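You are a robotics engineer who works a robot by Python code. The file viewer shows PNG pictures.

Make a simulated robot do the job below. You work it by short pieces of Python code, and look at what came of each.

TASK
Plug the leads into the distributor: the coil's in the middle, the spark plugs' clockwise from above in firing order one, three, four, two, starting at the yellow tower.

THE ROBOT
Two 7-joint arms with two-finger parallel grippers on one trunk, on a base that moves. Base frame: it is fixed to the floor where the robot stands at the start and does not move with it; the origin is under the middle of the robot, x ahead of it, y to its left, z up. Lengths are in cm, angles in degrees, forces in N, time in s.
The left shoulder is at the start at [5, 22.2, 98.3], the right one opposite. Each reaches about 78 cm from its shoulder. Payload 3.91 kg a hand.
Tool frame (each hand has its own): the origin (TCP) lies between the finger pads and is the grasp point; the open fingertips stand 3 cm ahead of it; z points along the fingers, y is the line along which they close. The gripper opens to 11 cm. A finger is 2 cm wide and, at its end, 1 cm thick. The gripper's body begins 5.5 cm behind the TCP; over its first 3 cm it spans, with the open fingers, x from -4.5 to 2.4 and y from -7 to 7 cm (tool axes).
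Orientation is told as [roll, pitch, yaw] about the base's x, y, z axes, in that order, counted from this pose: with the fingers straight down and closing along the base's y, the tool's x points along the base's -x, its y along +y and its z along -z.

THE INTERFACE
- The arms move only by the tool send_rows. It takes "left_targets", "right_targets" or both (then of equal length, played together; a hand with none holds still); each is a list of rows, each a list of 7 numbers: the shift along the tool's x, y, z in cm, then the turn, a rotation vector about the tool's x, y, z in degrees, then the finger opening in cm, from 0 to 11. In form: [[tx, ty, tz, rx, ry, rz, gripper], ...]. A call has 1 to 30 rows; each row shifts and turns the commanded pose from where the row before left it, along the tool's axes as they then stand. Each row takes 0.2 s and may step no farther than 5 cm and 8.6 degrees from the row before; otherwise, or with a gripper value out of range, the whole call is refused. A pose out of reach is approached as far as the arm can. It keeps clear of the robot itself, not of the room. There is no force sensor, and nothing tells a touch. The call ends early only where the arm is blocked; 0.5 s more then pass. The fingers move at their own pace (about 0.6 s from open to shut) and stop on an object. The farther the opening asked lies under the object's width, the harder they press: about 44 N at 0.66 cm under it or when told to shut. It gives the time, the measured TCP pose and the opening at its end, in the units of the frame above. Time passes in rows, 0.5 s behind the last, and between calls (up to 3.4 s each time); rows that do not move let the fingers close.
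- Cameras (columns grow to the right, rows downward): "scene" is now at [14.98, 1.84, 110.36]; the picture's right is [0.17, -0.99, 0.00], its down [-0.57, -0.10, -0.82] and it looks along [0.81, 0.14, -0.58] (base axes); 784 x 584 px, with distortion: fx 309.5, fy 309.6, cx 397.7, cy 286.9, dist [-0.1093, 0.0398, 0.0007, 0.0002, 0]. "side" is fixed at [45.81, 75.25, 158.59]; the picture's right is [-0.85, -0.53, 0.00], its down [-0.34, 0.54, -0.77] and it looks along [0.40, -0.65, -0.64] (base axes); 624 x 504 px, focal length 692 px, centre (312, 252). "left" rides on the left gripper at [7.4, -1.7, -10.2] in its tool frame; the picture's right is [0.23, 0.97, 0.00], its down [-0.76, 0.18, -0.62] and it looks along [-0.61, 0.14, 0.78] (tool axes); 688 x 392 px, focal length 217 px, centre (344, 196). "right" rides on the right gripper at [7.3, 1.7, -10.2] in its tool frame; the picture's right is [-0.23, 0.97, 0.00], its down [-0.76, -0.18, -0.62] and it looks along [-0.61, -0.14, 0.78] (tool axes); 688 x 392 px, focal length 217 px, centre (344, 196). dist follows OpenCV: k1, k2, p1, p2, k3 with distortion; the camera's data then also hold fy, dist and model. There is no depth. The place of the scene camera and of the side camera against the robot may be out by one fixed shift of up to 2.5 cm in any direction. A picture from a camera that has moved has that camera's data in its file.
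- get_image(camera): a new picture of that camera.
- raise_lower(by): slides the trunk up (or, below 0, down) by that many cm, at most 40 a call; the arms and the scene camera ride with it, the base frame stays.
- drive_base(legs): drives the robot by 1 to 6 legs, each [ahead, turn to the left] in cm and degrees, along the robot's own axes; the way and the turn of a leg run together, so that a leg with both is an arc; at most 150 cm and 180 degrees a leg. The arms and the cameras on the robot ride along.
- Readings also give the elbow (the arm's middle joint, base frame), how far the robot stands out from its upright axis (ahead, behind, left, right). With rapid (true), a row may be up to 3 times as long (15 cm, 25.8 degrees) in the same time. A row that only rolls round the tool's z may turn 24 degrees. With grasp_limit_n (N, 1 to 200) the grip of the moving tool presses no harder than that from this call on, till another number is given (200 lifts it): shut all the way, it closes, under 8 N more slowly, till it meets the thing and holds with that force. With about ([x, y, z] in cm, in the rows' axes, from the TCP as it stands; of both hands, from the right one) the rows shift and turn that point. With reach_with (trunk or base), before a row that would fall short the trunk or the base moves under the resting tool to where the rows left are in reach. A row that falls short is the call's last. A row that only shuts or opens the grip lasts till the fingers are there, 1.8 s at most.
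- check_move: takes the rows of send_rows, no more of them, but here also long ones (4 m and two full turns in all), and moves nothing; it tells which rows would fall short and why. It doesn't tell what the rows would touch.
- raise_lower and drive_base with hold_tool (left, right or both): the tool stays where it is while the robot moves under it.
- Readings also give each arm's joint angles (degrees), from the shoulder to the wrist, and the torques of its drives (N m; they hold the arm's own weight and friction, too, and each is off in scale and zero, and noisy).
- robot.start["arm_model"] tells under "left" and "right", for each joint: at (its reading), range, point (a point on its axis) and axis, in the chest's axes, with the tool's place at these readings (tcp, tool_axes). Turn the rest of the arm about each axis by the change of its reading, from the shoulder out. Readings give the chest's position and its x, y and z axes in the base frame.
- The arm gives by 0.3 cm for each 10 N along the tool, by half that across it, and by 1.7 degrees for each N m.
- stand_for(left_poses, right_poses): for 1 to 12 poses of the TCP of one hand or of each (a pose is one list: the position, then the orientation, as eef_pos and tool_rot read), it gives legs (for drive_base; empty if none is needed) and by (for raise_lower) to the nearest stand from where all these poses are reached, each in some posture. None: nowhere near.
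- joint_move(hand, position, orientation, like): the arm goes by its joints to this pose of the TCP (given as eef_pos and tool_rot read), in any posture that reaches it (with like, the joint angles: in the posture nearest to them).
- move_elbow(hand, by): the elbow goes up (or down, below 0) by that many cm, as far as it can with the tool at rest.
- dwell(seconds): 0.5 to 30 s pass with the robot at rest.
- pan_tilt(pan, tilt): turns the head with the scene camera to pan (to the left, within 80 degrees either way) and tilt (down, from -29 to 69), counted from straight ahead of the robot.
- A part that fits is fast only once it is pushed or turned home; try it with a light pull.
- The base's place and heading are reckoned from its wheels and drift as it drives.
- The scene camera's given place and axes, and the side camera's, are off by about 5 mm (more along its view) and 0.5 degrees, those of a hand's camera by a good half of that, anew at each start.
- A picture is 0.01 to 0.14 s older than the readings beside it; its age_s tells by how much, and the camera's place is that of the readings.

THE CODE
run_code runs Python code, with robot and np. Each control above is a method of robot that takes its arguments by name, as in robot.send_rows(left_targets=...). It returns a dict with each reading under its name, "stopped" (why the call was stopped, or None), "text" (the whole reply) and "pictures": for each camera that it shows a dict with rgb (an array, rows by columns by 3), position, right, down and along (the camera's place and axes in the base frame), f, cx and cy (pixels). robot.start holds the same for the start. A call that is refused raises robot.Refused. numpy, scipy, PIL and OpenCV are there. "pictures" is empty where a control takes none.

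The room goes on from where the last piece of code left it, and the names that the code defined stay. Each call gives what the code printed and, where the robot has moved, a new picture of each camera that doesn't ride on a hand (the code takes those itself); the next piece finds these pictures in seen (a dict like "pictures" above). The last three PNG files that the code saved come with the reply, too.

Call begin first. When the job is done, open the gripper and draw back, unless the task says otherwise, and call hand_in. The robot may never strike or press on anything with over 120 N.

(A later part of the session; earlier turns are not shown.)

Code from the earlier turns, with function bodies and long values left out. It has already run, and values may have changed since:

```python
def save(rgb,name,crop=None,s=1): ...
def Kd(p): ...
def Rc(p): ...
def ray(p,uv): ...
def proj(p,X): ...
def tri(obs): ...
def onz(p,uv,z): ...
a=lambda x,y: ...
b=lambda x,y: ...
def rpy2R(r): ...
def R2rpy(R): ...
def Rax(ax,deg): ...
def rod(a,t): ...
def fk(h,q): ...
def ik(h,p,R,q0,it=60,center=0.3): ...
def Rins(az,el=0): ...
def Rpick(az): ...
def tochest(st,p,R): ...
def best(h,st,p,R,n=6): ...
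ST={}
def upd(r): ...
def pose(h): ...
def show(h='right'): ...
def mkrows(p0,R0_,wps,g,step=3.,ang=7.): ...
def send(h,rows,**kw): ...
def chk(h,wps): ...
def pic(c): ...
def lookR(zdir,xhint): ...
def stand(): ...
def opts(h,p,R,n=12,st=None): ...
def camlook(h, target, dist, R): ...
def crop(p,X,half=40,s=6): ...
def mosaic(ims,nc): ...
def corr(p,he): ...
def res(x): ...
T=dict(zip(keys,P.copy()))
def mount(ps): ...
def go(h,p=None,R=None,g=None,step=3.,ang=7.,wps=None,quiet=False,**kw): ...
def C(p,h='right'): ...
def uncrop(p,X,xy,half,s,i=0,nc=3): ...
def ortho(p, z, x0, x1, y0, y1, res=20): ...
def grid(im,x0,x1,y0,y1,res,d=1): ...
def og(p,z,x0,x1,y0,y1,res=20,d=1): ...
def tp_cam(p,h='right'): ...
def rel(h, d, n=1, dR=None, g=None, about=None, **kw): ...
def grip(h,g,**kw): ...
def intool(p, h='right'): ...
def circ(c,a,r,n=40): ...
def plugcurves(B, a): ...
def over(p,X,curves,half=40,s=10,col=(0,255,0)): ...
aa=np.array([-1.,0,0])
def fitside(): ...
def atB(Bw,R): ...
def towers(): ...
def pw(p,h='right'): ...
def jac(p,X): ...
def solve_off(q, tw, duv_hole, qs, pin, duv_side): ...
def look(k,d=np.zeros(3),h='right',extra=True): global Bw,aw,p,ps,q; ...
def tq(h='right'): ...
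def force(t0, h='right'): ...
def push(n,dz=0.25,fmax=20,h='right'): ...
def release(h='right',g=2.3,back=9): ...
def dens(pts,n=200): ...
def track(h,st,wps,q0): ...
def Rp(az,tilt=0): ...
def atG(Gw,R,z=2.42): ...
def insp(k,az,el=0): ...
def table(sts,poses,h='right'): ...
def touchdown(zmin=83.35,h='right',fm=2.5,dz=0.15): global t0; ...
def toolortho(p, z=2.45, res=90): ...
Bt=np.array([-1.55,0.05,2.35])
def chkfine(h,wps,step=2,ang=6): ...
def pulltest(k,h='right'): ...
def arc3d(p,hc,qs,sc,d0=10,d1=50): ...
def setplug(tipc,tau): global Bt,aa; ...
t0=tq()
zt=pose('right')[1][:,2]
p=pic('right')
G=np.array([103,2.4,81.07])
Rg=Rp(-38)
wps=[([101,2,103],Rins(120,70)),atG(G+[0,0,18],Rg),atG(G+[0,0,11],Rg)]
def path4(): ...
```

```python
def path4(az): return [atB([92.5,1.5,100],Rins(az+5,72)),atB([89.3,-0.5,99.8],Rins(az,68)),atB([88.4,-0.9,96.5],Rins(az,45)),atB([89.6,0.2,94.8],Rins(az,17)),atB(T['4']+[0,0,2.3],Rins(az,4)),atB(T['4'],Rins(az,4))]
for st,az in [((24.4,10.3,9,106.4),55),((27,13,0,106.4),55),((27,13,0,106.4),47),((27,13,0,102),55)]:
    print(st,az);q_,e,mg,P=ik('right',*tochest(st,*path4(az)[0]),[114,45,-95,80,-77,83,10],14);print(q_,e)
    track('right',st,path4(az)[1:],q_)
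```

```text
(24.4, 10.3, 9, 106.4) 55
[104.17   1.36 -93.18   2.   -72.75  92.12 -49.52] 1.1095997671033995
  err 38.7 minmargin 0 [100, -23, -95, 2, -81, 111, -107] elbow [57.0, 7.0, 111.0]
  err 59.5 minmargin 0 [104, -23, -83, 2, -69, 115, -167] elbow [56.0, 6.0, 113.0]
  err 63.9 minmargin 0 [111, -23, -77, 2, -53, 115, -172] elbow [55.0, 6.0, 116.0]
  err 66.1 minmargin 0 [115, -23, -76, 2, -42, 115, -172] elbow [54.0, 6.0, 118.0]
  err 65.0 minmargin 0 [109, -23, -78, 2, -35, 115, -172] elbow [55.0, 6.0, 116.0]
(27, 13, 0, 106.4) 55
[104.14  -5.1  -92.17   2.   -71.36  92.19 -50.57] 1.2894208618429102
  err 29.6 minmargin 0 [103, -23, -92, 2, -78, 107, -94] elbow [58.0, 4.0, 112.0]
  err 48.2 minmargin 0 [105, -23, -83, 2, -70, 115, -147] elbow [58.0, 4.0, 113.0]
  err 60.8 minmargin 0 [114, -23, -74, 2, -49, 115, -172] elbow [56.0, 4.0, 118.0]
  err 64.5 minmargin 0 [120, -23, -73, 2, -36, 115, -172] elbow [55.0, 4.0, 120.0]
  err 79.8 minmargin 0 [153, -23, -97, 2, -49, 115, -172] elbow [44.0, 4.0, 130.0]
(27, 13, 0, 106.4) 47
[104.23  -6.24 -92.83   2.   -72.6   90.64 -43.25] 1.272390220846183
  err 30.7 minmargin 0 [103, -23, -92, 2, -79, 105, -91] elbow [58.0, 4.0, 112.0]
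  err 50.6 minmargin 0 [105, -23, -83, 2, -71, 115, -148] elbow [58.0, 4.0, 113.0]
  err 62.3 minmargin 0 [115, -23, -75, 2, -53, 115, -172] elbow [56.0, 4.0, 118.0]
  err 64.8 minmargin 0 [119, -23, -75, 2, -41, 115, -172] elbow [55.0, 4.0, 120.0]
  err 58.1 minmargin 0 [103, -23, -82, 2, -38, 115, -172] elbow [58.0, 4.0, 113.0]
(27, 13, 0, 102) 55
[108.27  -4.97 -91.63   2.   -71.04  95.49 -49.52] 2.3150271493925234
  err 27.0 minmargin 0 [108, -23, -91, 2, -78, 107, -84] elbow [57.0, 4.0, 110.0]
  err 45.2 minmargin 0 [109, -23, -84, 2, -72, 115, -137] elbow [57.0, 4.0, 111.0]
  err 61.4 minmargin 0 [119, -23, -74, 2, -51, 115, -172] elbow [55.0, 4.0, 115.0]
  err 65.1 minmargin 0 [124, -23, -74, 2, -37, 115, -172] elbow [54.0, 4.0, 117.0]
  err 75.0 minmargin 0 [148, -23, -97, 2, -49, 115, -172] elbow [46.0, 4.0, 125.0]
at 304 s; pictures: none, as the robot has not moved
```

```python
for st,az in [((24.4,10.3,9,106.4),55),((28.5,11,9,106.4),55),((29,13,0,106.4),55),((29,13,0,106.4),47)]:
    print(st,az);q_,e,mg,P=ik('right',*tochest(st,*path4(az)[1]),[114,35,-95,60,-67,83,-10],14);print(q_,e)
    track('right',st,path4(az)[1:],q_)
```

```text
(24.4, 10.3, 9, 106.4) 55
[107.47  27.88 -96.53  50.11 -70.47  80.98 -23.43] 2.0296578750405274e-14
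  err 0.0 minmargin 32 [106, 28, -92, 50, -74, 83, -23] elbow [61.0, -19.0, 114.0]
  err 0.0 minmargin 34 [93, 49, -82, 78, -76, 57, -19] elbow [57.0, -28.0, 108.0]
  err 0.0 minmargin 58 [69, 56, -66, 86, -62, 29, -42] elbow [54.0, -31.0, 100.0]
  err 0.0 minmargin 58 [52, 50, -48, 83, -49, 26, -65] elbow [53.0, -30.0, 95.0]
  err 0.0 minmargin 61 [48, 48, -45, 81, -48, 27, -69] elbow [52.0, -29.0, 93.0]
(28.5, 11, 9, 106.4) 55
[109.88  36.99 -97.11  68.17 -71.55  79.15 -14.65] 2.739723904870395e-14
  err 0.0 minmargin 33 [107, 37, -92, 68, -75, 81, -14] elbow [63.0, -23.0, 114.0]
  err 0.0 minmargin 36 [93, 56, -83, 91, -79, 56, -13] elbow [59.0, -31.0, 108.0]
  err 0.0 minmargin 46 [68, 64, -69, 97, -64, 24, -37] elbow [55.0, -33.0, 102.0]
  err 0.0 minmargin 46 [47, 58, -48, 95, -47, 20, -64] elbow [54.0, -32.0, 96.0]
  err 0.0 minmargin 49 [43, 56, -45, 93, -46, 21, -68] elbow [54.0, -32.0, 94.0]
(29, 13, 0, 106.4) 55
[107.64  23.99 -95.41  56.53 -69.27  79.95 -22.07] 1.5139941192444066e-14
  err 0.0 minmargin 33 [106, 24, -92, 57, -72, 81, -22] elbow [61.0, -20.0, 114.0]
  err 0.0 minmargin 36 [93, 44, -82, 82, -75, 57, -20] elbow [57.0, -28.0, 108.0]
  err 0.0 minmargin 55 [69, 50, -66, 88, -64, 31, -42] elbow [53.0, -31.0, 100.0]
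  err 0.0 minmargin 55 [53, 45, -51, 86, -52, 28, -63] elbow [53.0, -29.0, 94.0]
  err 0.0 minmargin 58 [50, 43, -48, 84, -51, 29, -67] elbow [52.0, -29.0, 93.0]
(29, 13, 0, 106.4) 47
[108.73  24.67 -96.98  59.46 -71.19  77.9  -12.2 ] 1.3465216439528853e-14
  err 0.0 minmargin 35 [106, 25, -92, 59, -75, 80, -12] elbow [61.0, -20.0, 114.0]
  err 0.0 minmargin 37 [94, 45, -84, 87, -83, 54, -6] elbow [56.0, -29.0, 108.0]
  err 0.0 minmargin 48 [74, 53, -74, 95, -83, 21, -17] elbow [53.0, -32.0, 101.0]
  err 0.0 minmargin 48 [55, 48, -57, 93, -67, 14, -45] elbow [52.0, -30.0, 95.0]
  err 0.0 minmargin 50 [50, 47, -54, 92, -65, 15, -51] elbow [51.0, -30.0, 93.0]
at 304 s; pictures: none, as the robot has not moved
```

```python
rel('right',[0,0,2],2)
r=upd(robot.drive_base(legs=[[0,-13]],hold_tool='right'));show();print(stand());show('left')
G=np.array([102.95,2.6,81.07]);Rg=Rp(-24,0)
if not r['stopped']:
    go('right',*atG(G+[0,0,2.2],Rg),g=3.2,step=1.2)
    p=pic('right');save(og(C(p),81.05,98,108,-2,7,70),'a.png')
upd(robot.pan_tilt(pan=-15,tilt=33))
```

```text
right [103.11, 2.42, 89.55] [-0.3, 0.3, -38.0] gap 4.04 q [103.7, 21.3, -116.9, 51.6, -66.1, 81.9, -107.0] elb [78.75, -12.5, 112.1] chest [41.19, 13.01, 106.13] stopped None
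(41.19, 13.01, np.float64(9.497173651119713), 106.13)
left [79.55, 54.89, 114.08] [0.4, 74.7, 170.1] gap 10.99 q [31.1, 118.5, -20.4, 121.8, -57.9, 13.7, -4.4] elb [32.74, 61.1, 118.66] chest [41.19, 13.01, 106.13] stopped None
right [102.97, 2.63, 85.65] [-0.1, 0.0, -24.2] gap 3.25 q [99.6, 21.6, -116.3, 52.7, -68.8, 78.0, -119.6] elb [78.82, -12.64, 109.87] chest [41.2, 13.02, 106.13] stopped None
at 310 s; pictures: scene, side, a.png
```

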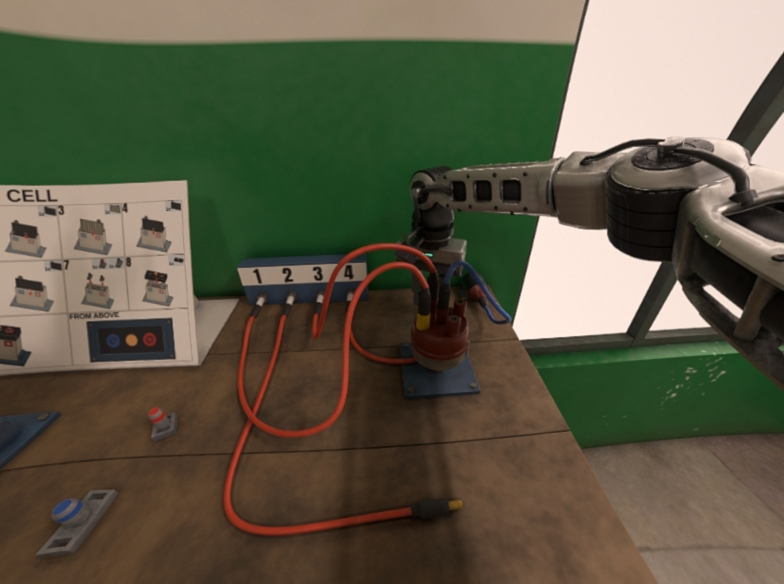

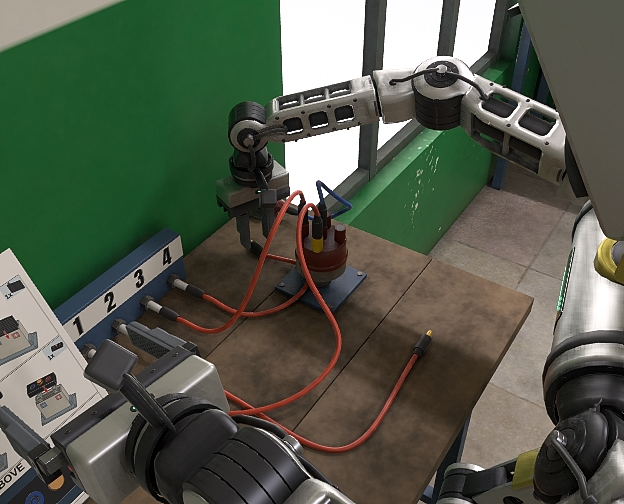

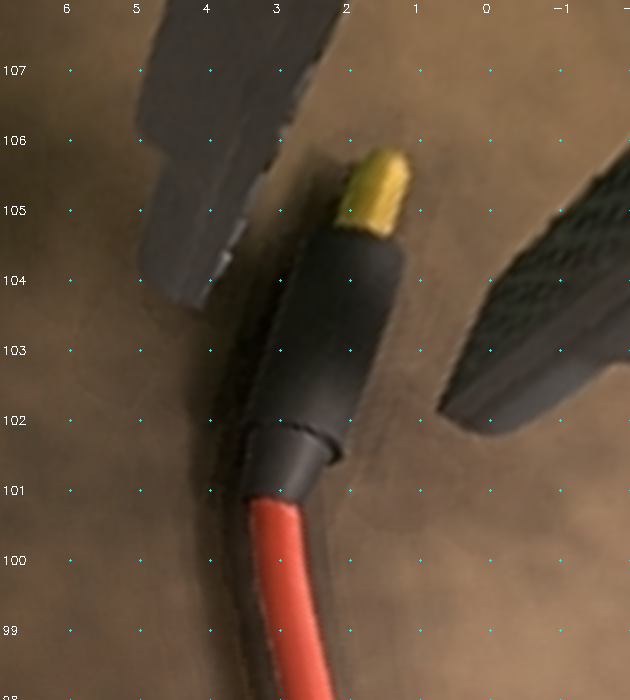

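```python
rel('right',[-0.1,-0.2,0],1)
touchdown(83.05);rel('right',[0,0,0.17],1)
p0=pic('right')
for g in (2.4,1.8): grip('right',g)
show();p1=pic('right')
save(np.hstack([toolortho(x,2.35) for x in(p0,p1)]),'a.png')
```

```text
td [102.78   2.45  83.78] [-1.69 -1.04  2.93]
right [102.88, 2.39, 83.96] [0.0, -0.1, -24.2] gap 1.84 q [97.9, 21.9, -116.5, 53.0, -69.6, 76.2, -119.4] elb [78.97, -12.58, 109.44] chest [41.19, 13.02, 106.13] stopped None
at 314 s; pictures: scene, side, a.png
```

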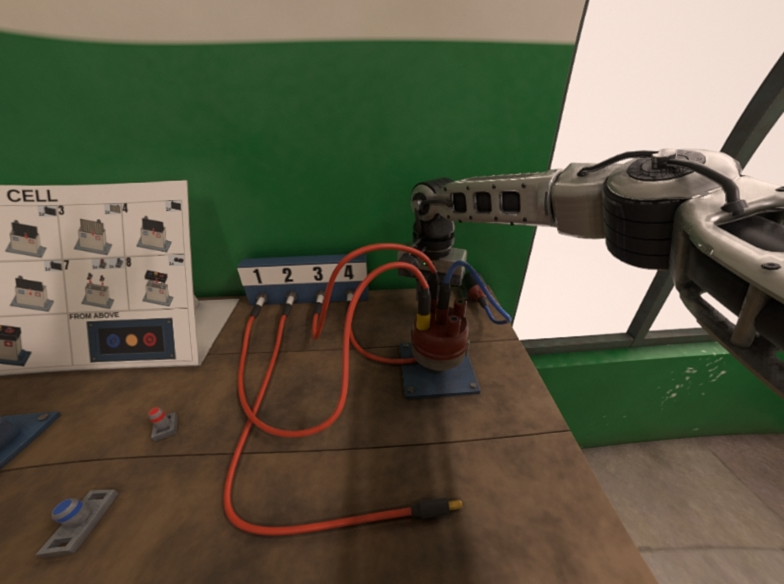

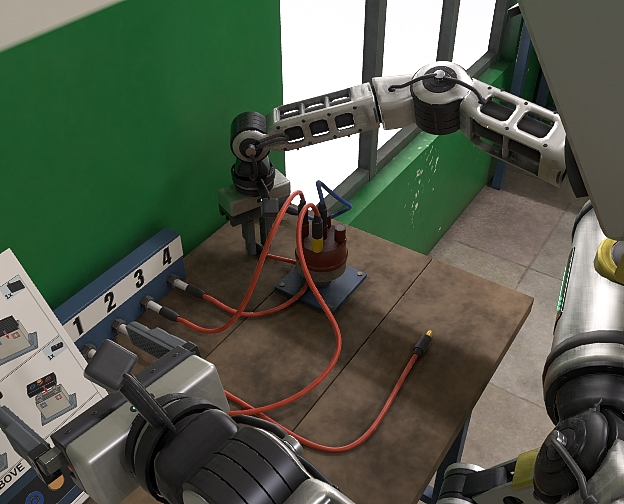

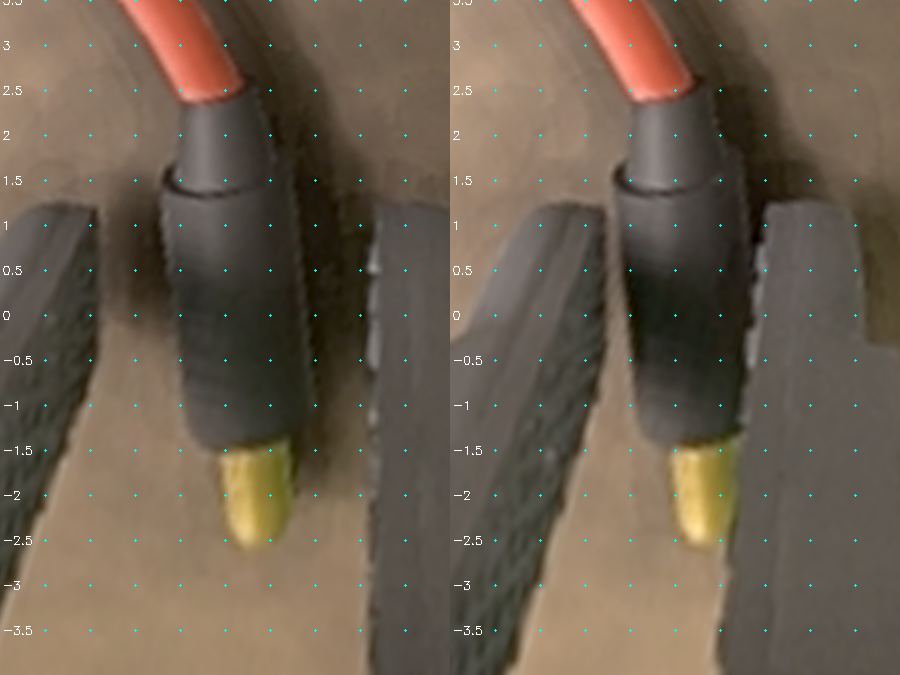

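```python
grip('right',2.5)
rel('right',[0,0,0.4],1);rel('right',[0,0,-0.4],2);t0=tq()
for i in range(7):
    rel('right',[0,0,-0.15],1);F=force(t0);print(pose('right')[0],F)
    if F[2]>4.5 or pose('right')[0][2]<83.0:break
p0=pic('right');save(toolortho(p0,2.3),'a.png')
```

```text
[102.83   2.34  83.79] [-0.61  0.29  0.1 ]
[102.79   2.42  83.65] [-0.79  0.12 -0.53]
[102.86   2.43  83.49] [-0.24 -0.15  0.1 ]
[102.88   2.52  83.37] [ 0.35  0.35 -0.34]
[102.76   2.42  83.23] [-0.79  0.49  0.46]
[102.89   2.4   83.1 ] [ 0.79  0.21 -0.09]
[102.89   2.42  83.05] [-0.76 -1.86  1.8 ]
at 320 s; pictures: scene, side, a.png
```

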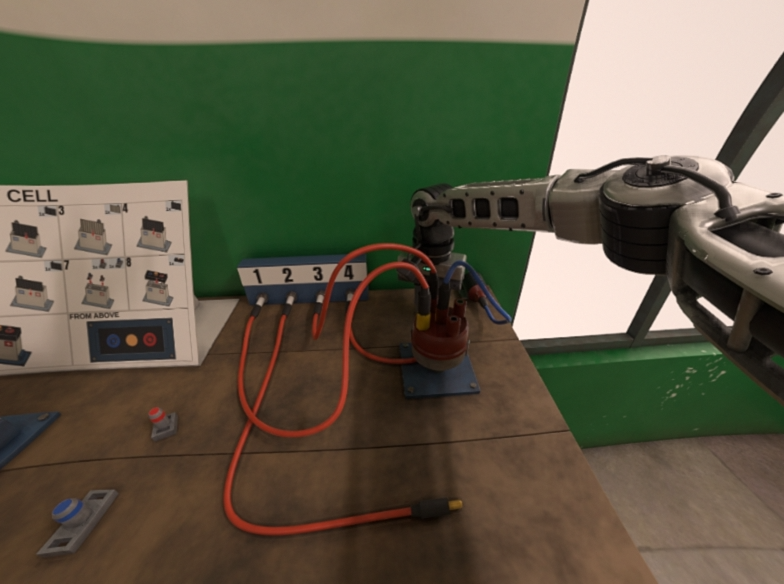

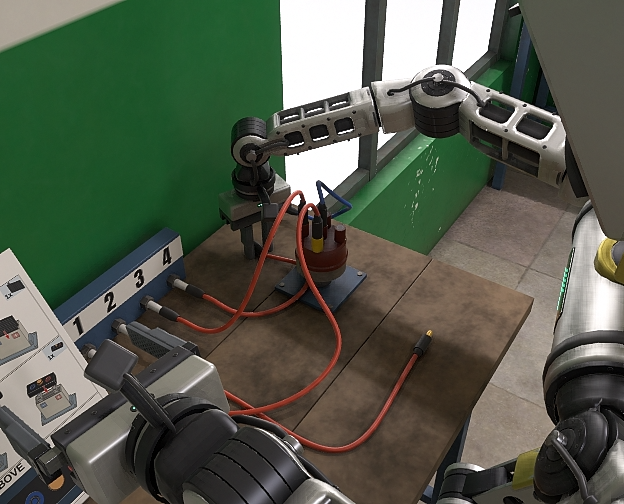

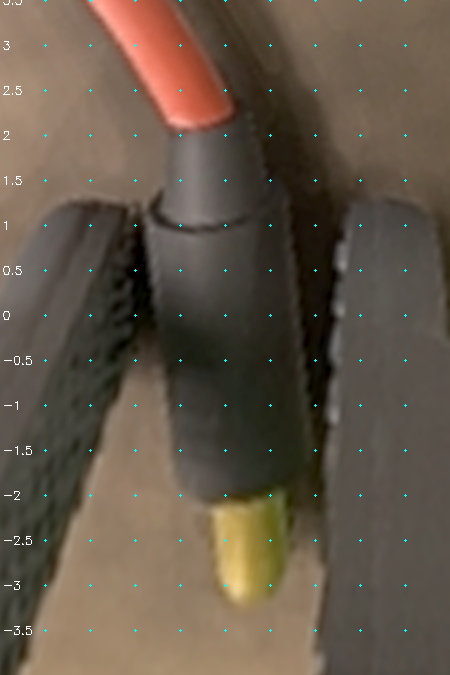

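```python
rel('right',[0,0,0.12],1)
for g in (1.9,0): grip('right',g)
show();p1=pic('right')
setplug([-2.73,0.05,2.37],0.5)
rel('right',[0.5,0.3,3],3)
wps=[atB([104,3,89],Rins(140,90)),atB([101.5,3,95],Rins(95,85))]
if chkfine('right',wps,1.5,6):
    go('right',wps=wps,step=1.5,ang=6)
p2=pic('right')
save(mosaic([over(intool(x),[-0.3,0,2.4],plugcurves(Bt,aa),40,9) for x in(p1,p2)],2),'a.png');save(p2['rgb'],'b.png',None,2)
```

```text
right [102.86, 2.46, 82.95] [0.0, -0.1, -24.2] gap 1.42 q [96.8, 21.7, -116.4, 52.6, -70.0, 75.5, -119.5] elb [78.81, -12.76, 108.74] chest [41.18, 13.02, 106.13] stopped None
12 every row is in reach
right [101.31, 4.31, 97.69] [-0.2, 5.4, -84.7] gap 1.42 q [112.6, 22.6, -115.9, 54.9, -58.9, 86.3, -58.8] elb [77.59, -13.56, 116.33] chest [41.2, 13.01, 106.14] stopped None
at 325 s; pictures: scene, side, a.png, b.png
```

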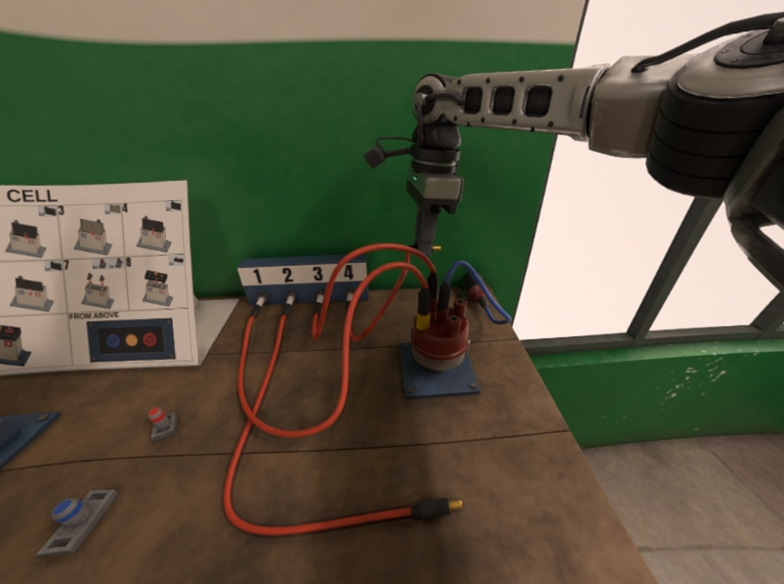

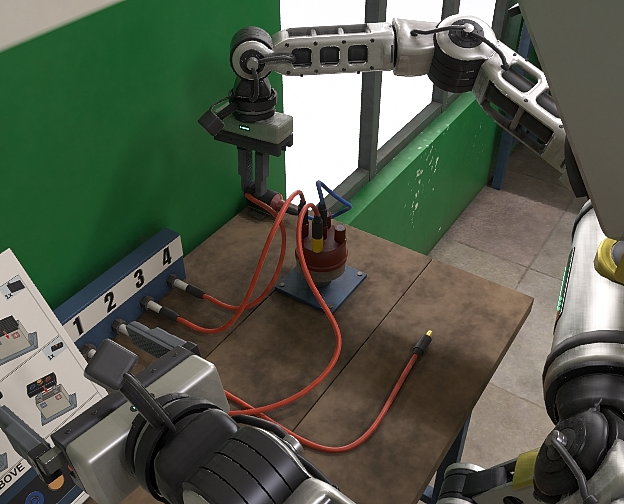

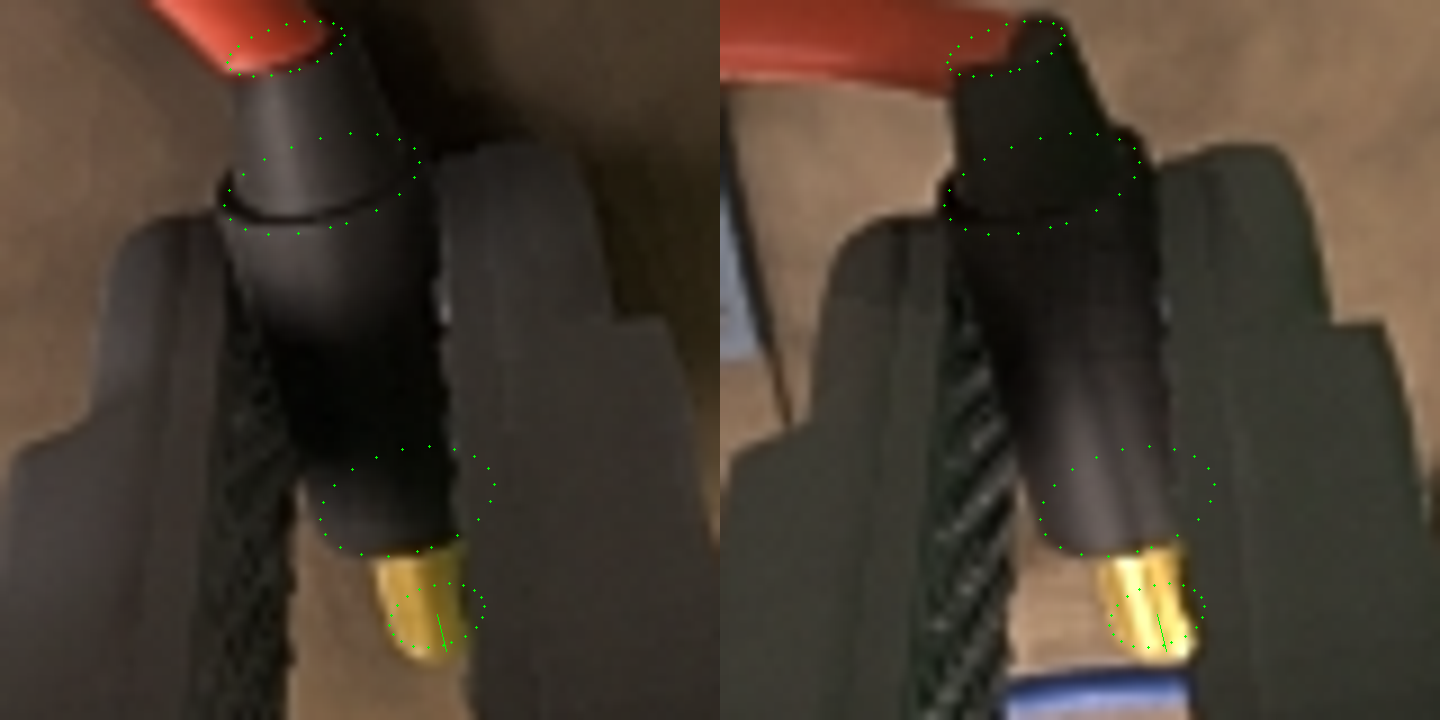

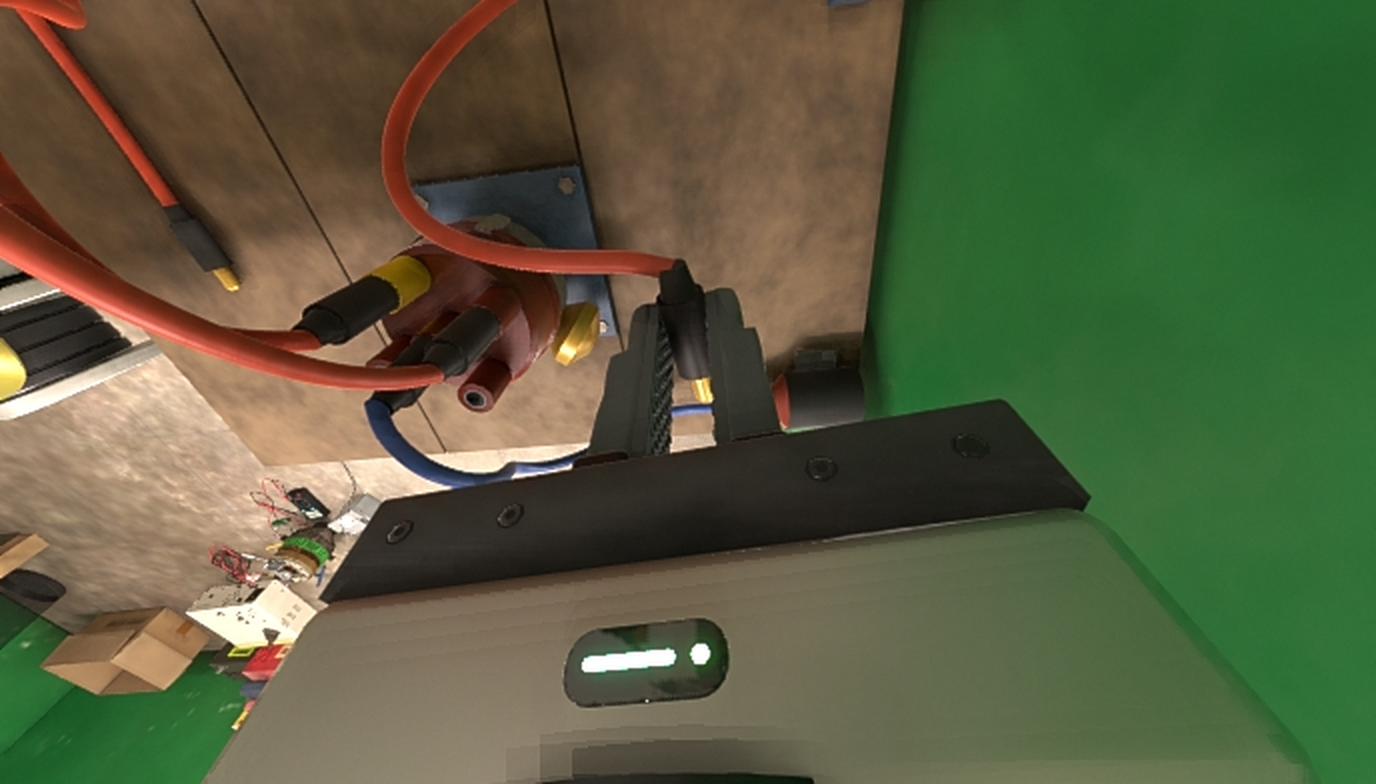

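```python
t0=tq()
wps=[atB([97,0,99.6],Rins(70,76)),atB([93,-1.2,99.7],Rins(60,70)),atB([89.4,-1.4,99.6],Rins(55,66))]
if chkfine('right',wps,1.5,5):
    go('right',wps=wps[:2],step=1.5,ang=5);pa=pic('right')
    if not ST['bad']: go('right',wps=wps[2:],step=1.2,ang=5)
p=pic('right');save(np.vstack([pa['rgb'][:260],p['rgb'][:260]]),'a.png',None,2)
ps=pic('side');save(ps['rgb'],'b.png',(160,130,400,340),4)
```

```text
12 every row is in reach
right [93.27, -0.61, 102.33] [0.4, 19.6, -119.7] gap 1.42 q [130.8, 48.9, -120.2, 94.4, -60.4, 71.4, -12.7] elb [69.25, -26.33, 119.06] chest [41.19, 13.02, 106.17] stopped None
right [89.6, -0.97, 102.57] [-0.2, 24.0, -125.5] gap 1.42 q [137.2, 56.1, -123.0, 107.0, -63.4, 66.9, -1.7] elb [66.45, -29.13, 118.45] chest [41.17, 13.01, 106.1] stopped None
at 330 s; pictures: scene, side, a.png, b.png
```

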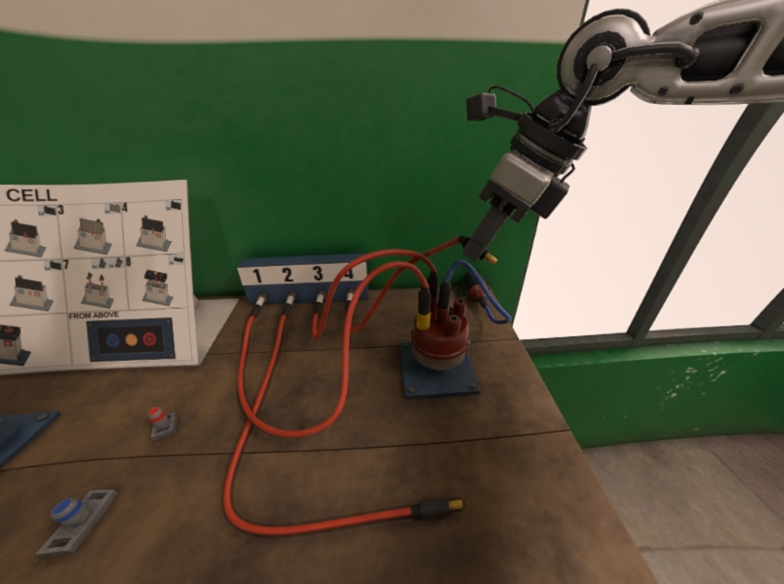

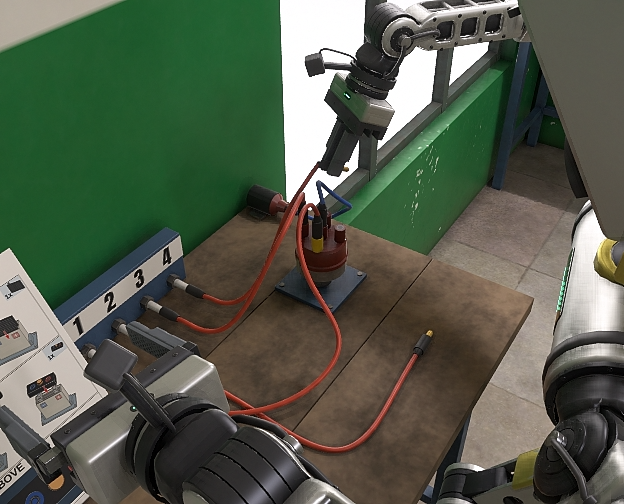

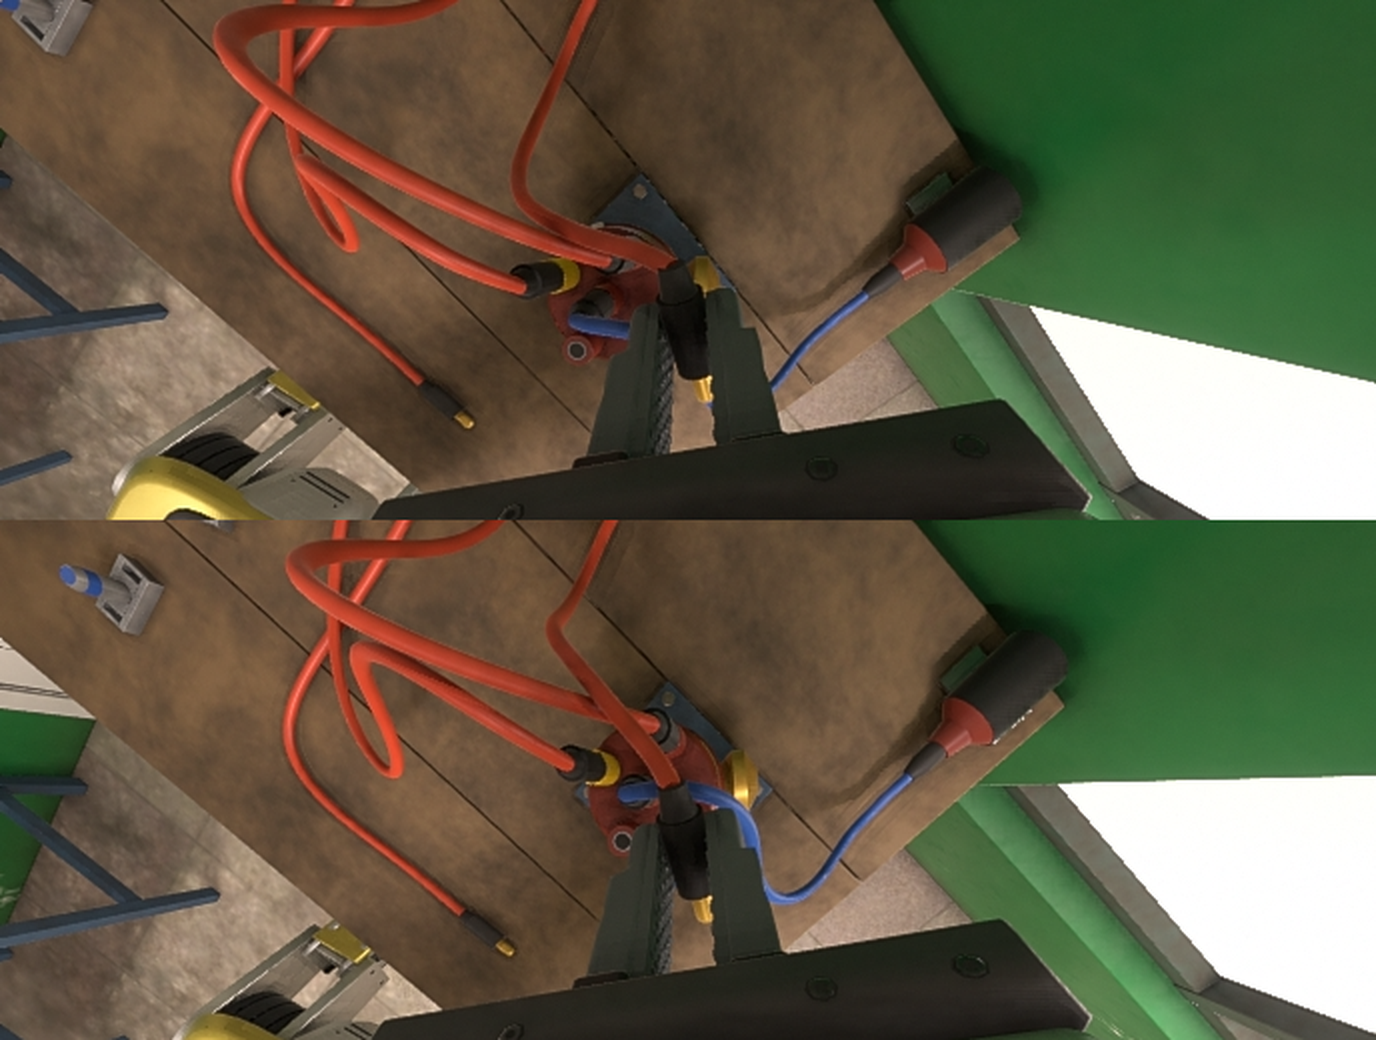

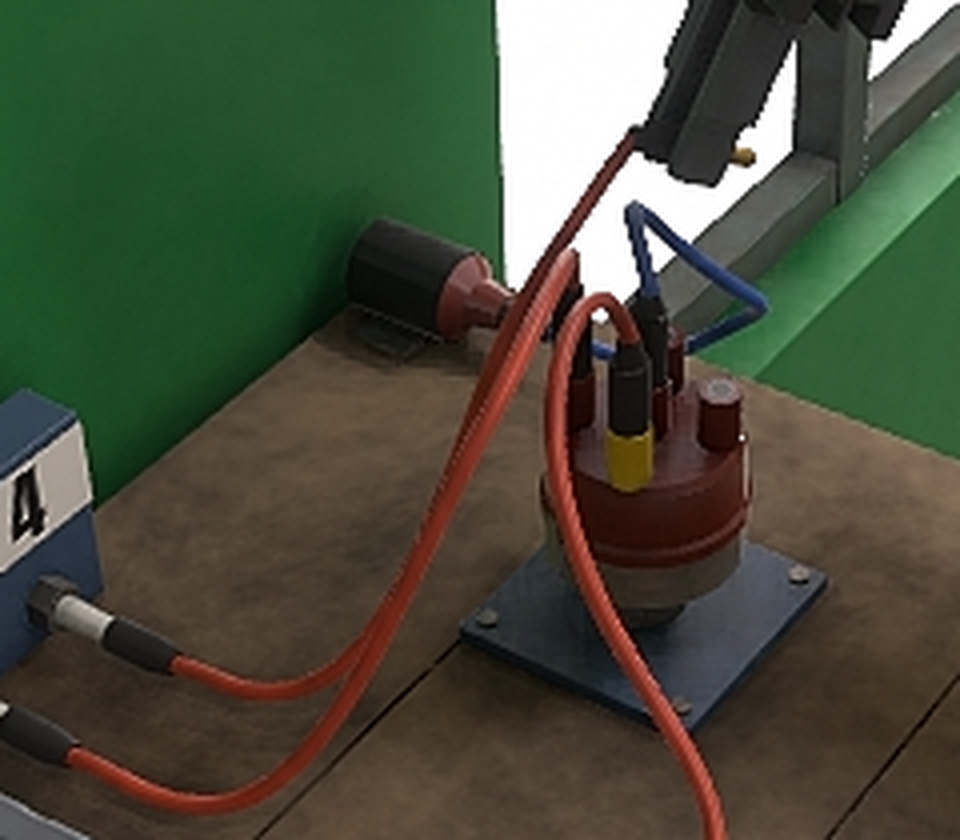

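```python
r=upd(robot.drive_base(legs=[[-15,0]],hold_tool='right'));show();print(stand())
upd(robot.pan_tilt(pan=-15,tilt=28))
if not r['stopped']:
    wps=[atB([88.5,-2.6,97.8],Rins(55,55)),atB([88.4,-2.0,96.0],Rins(55,42))]
    if chkfine('right',wps,1,4): go('right',wps=wps,step=1,ang=4)
p=pic('right');save(p['rgb'],'a.png',(200,0,520,250),4)
ps=pic('side');save(ps['rgb'],'b.png',(160,130,400,340),4)
pc=pic('scene');u,v=proj(pc,T['4']);save(pc['rgb'],'c.png',(u-130,v-90,u+70,v+60),5)
```

```text
right [89.58, -1.02, 102.32] [0.2, 24.2, -125.2] gap 1.42 q [118.8, 34.0, -116.8, 63.0, -55.8, 69.9, -22.8] elb [60.06, -21.87, 117.76] chest [26.19, 10.54, 106.15] stopped None
(26.19, 10.54, np.float64(9.410513461386007), 106.15)
7 every row is in reach
right [87.87, -2.57, 98.85] [-0.1, 47.7, -124.9] gap 1.42 q [112.8, 54.4, -112.9, 86.4, -58.1, 41.8, -25.5] elb [55.9, -30.27, 112.66] chest [26.17, 10.55, 106.15] stopped None
at 336 s; pictures: scene, side, a.png, b.png, c.png
```

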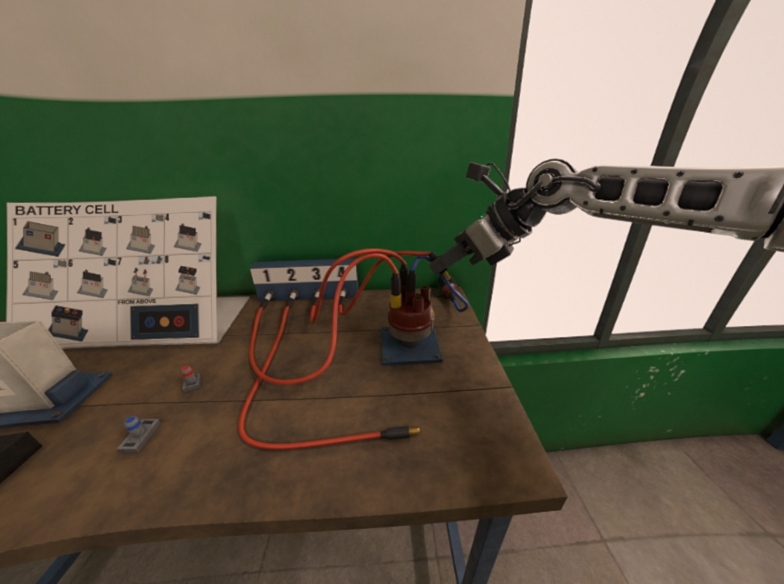

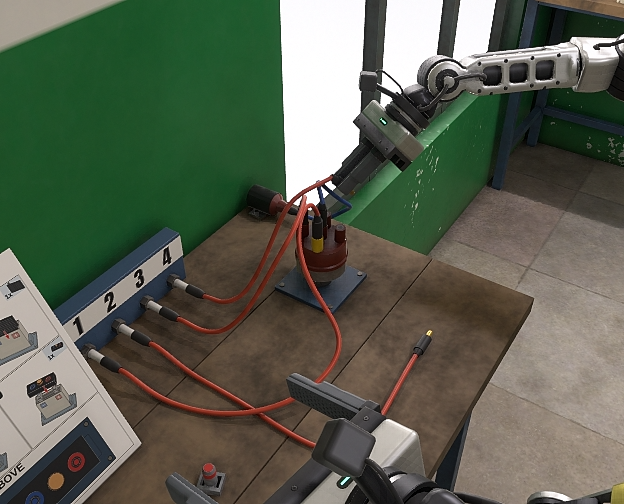

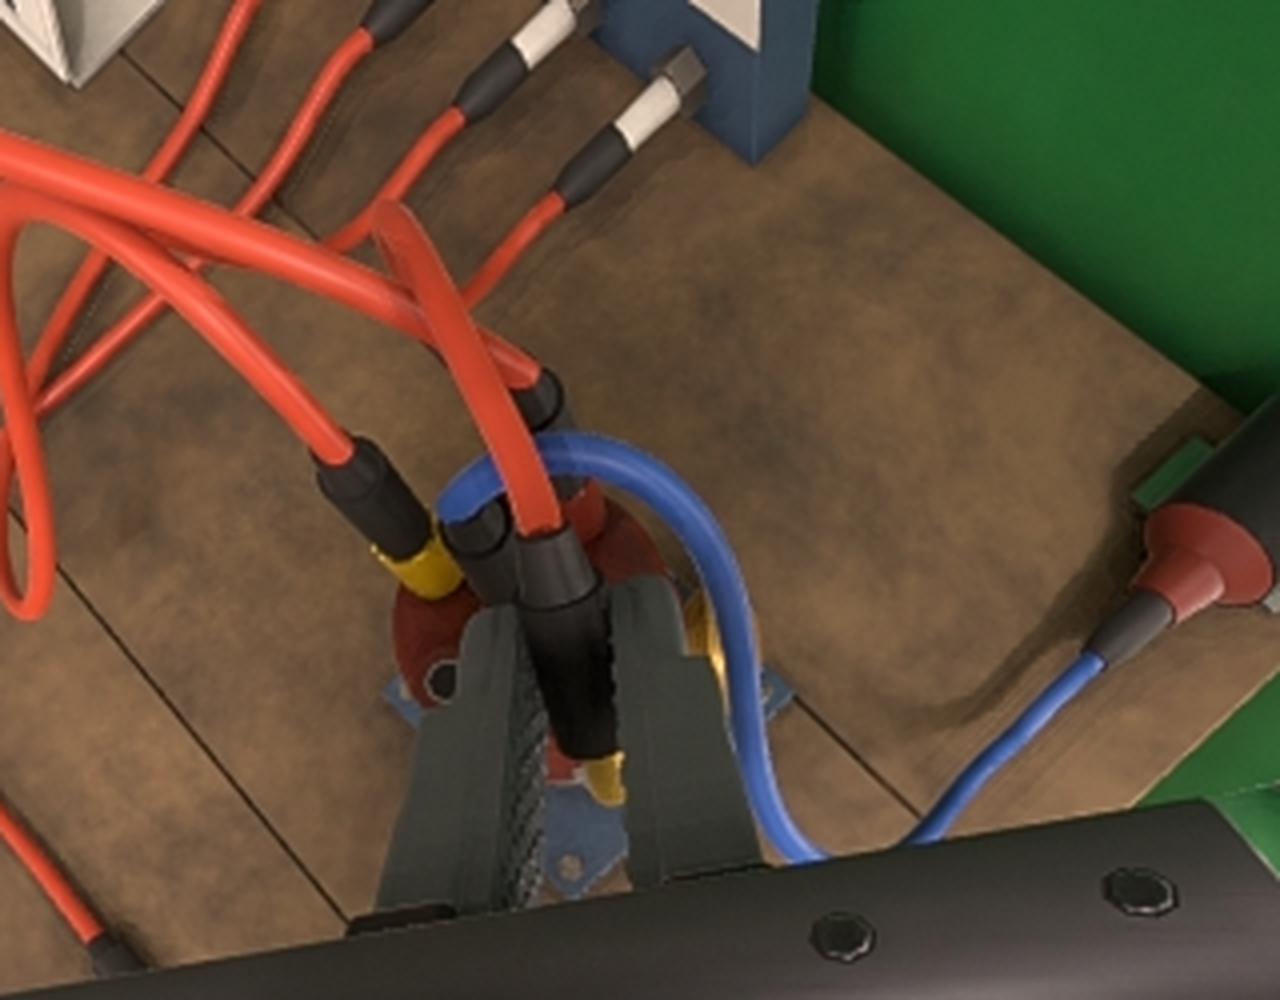

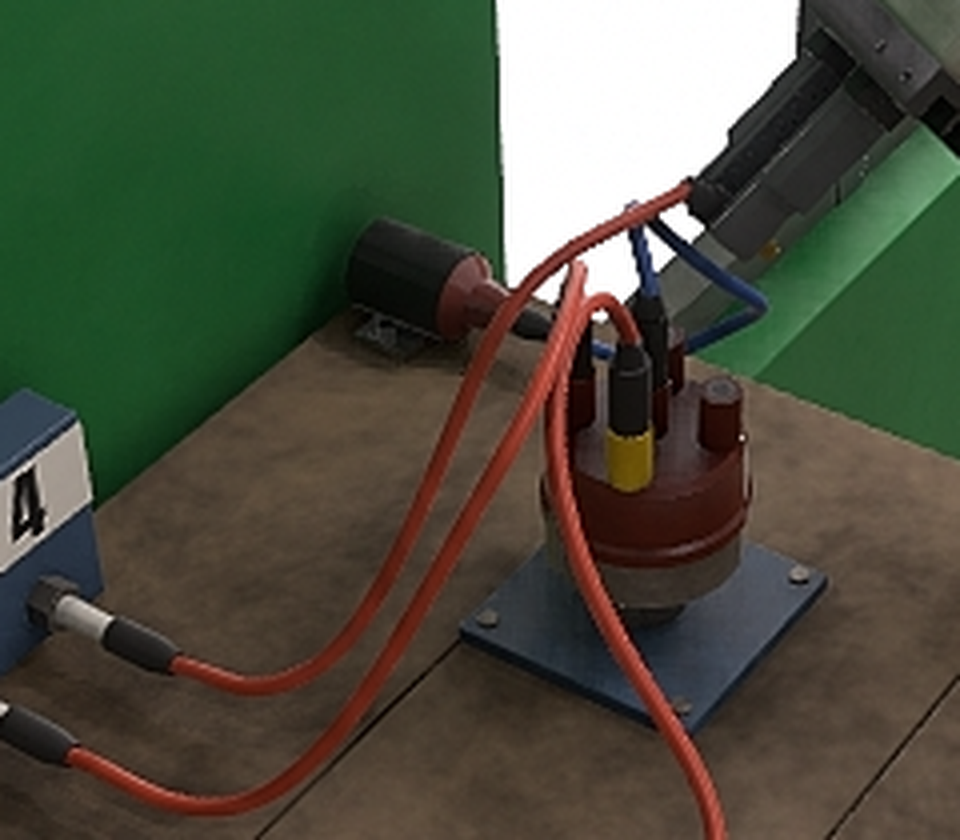

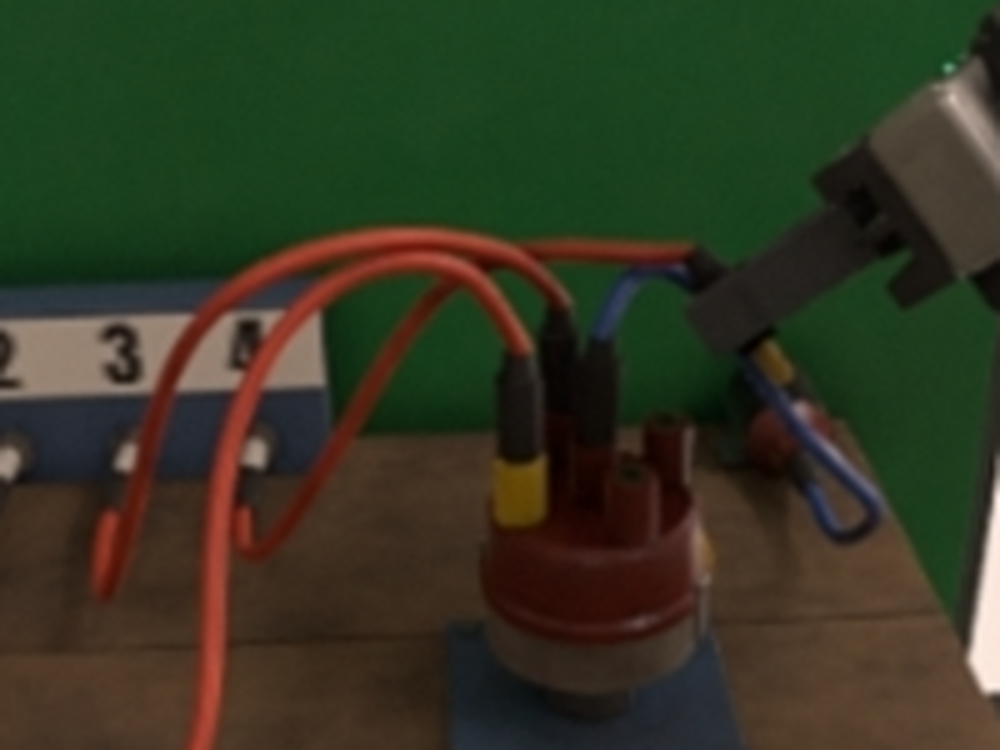

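```python
d=np.array([0.05,-0.05,-0.28])
wps=[atB(np.array([89.0,-0.7,94.9])-d,Rins(54,20)),atB(T['4']+[-0.55,-0.5,2.5]-d,Rins(53,0.5))]
if chkfine('right',wps,1,4): go('right',wps=wps,step=1,ang=4)
look('4',d)
save(p['rgb'],'b.png',(200,20,520,250),4)
pc=pic('scene');u,v=proj(pc,T['4']);save(pc['rgb'],'c.png',(u-100,v-70,u+70,v+50),6)
```

```text
11 every row is in reach
right [88.53, -1.32, 96.62] [6.2, 89.8, -121.0] gap 1.42 q [52.2, 58.3, -55.8, 91.8, -23.7, 16.0, -84.9] elb [52.96, -32.35, 96.53] chest [26.16, 10.54, 106.15] stopped None
B-T read [-0.4  -0.45  2.71] with offset [-0.35 -0.5   2.43] axis [ 0.    0.01 -1.  ] tq [8.51, 5.52, 5.13, 1.21, 0.32, 0.05, -0.08]
at 339 s; pictures: scene, side, a.png, b.png, c.png
```

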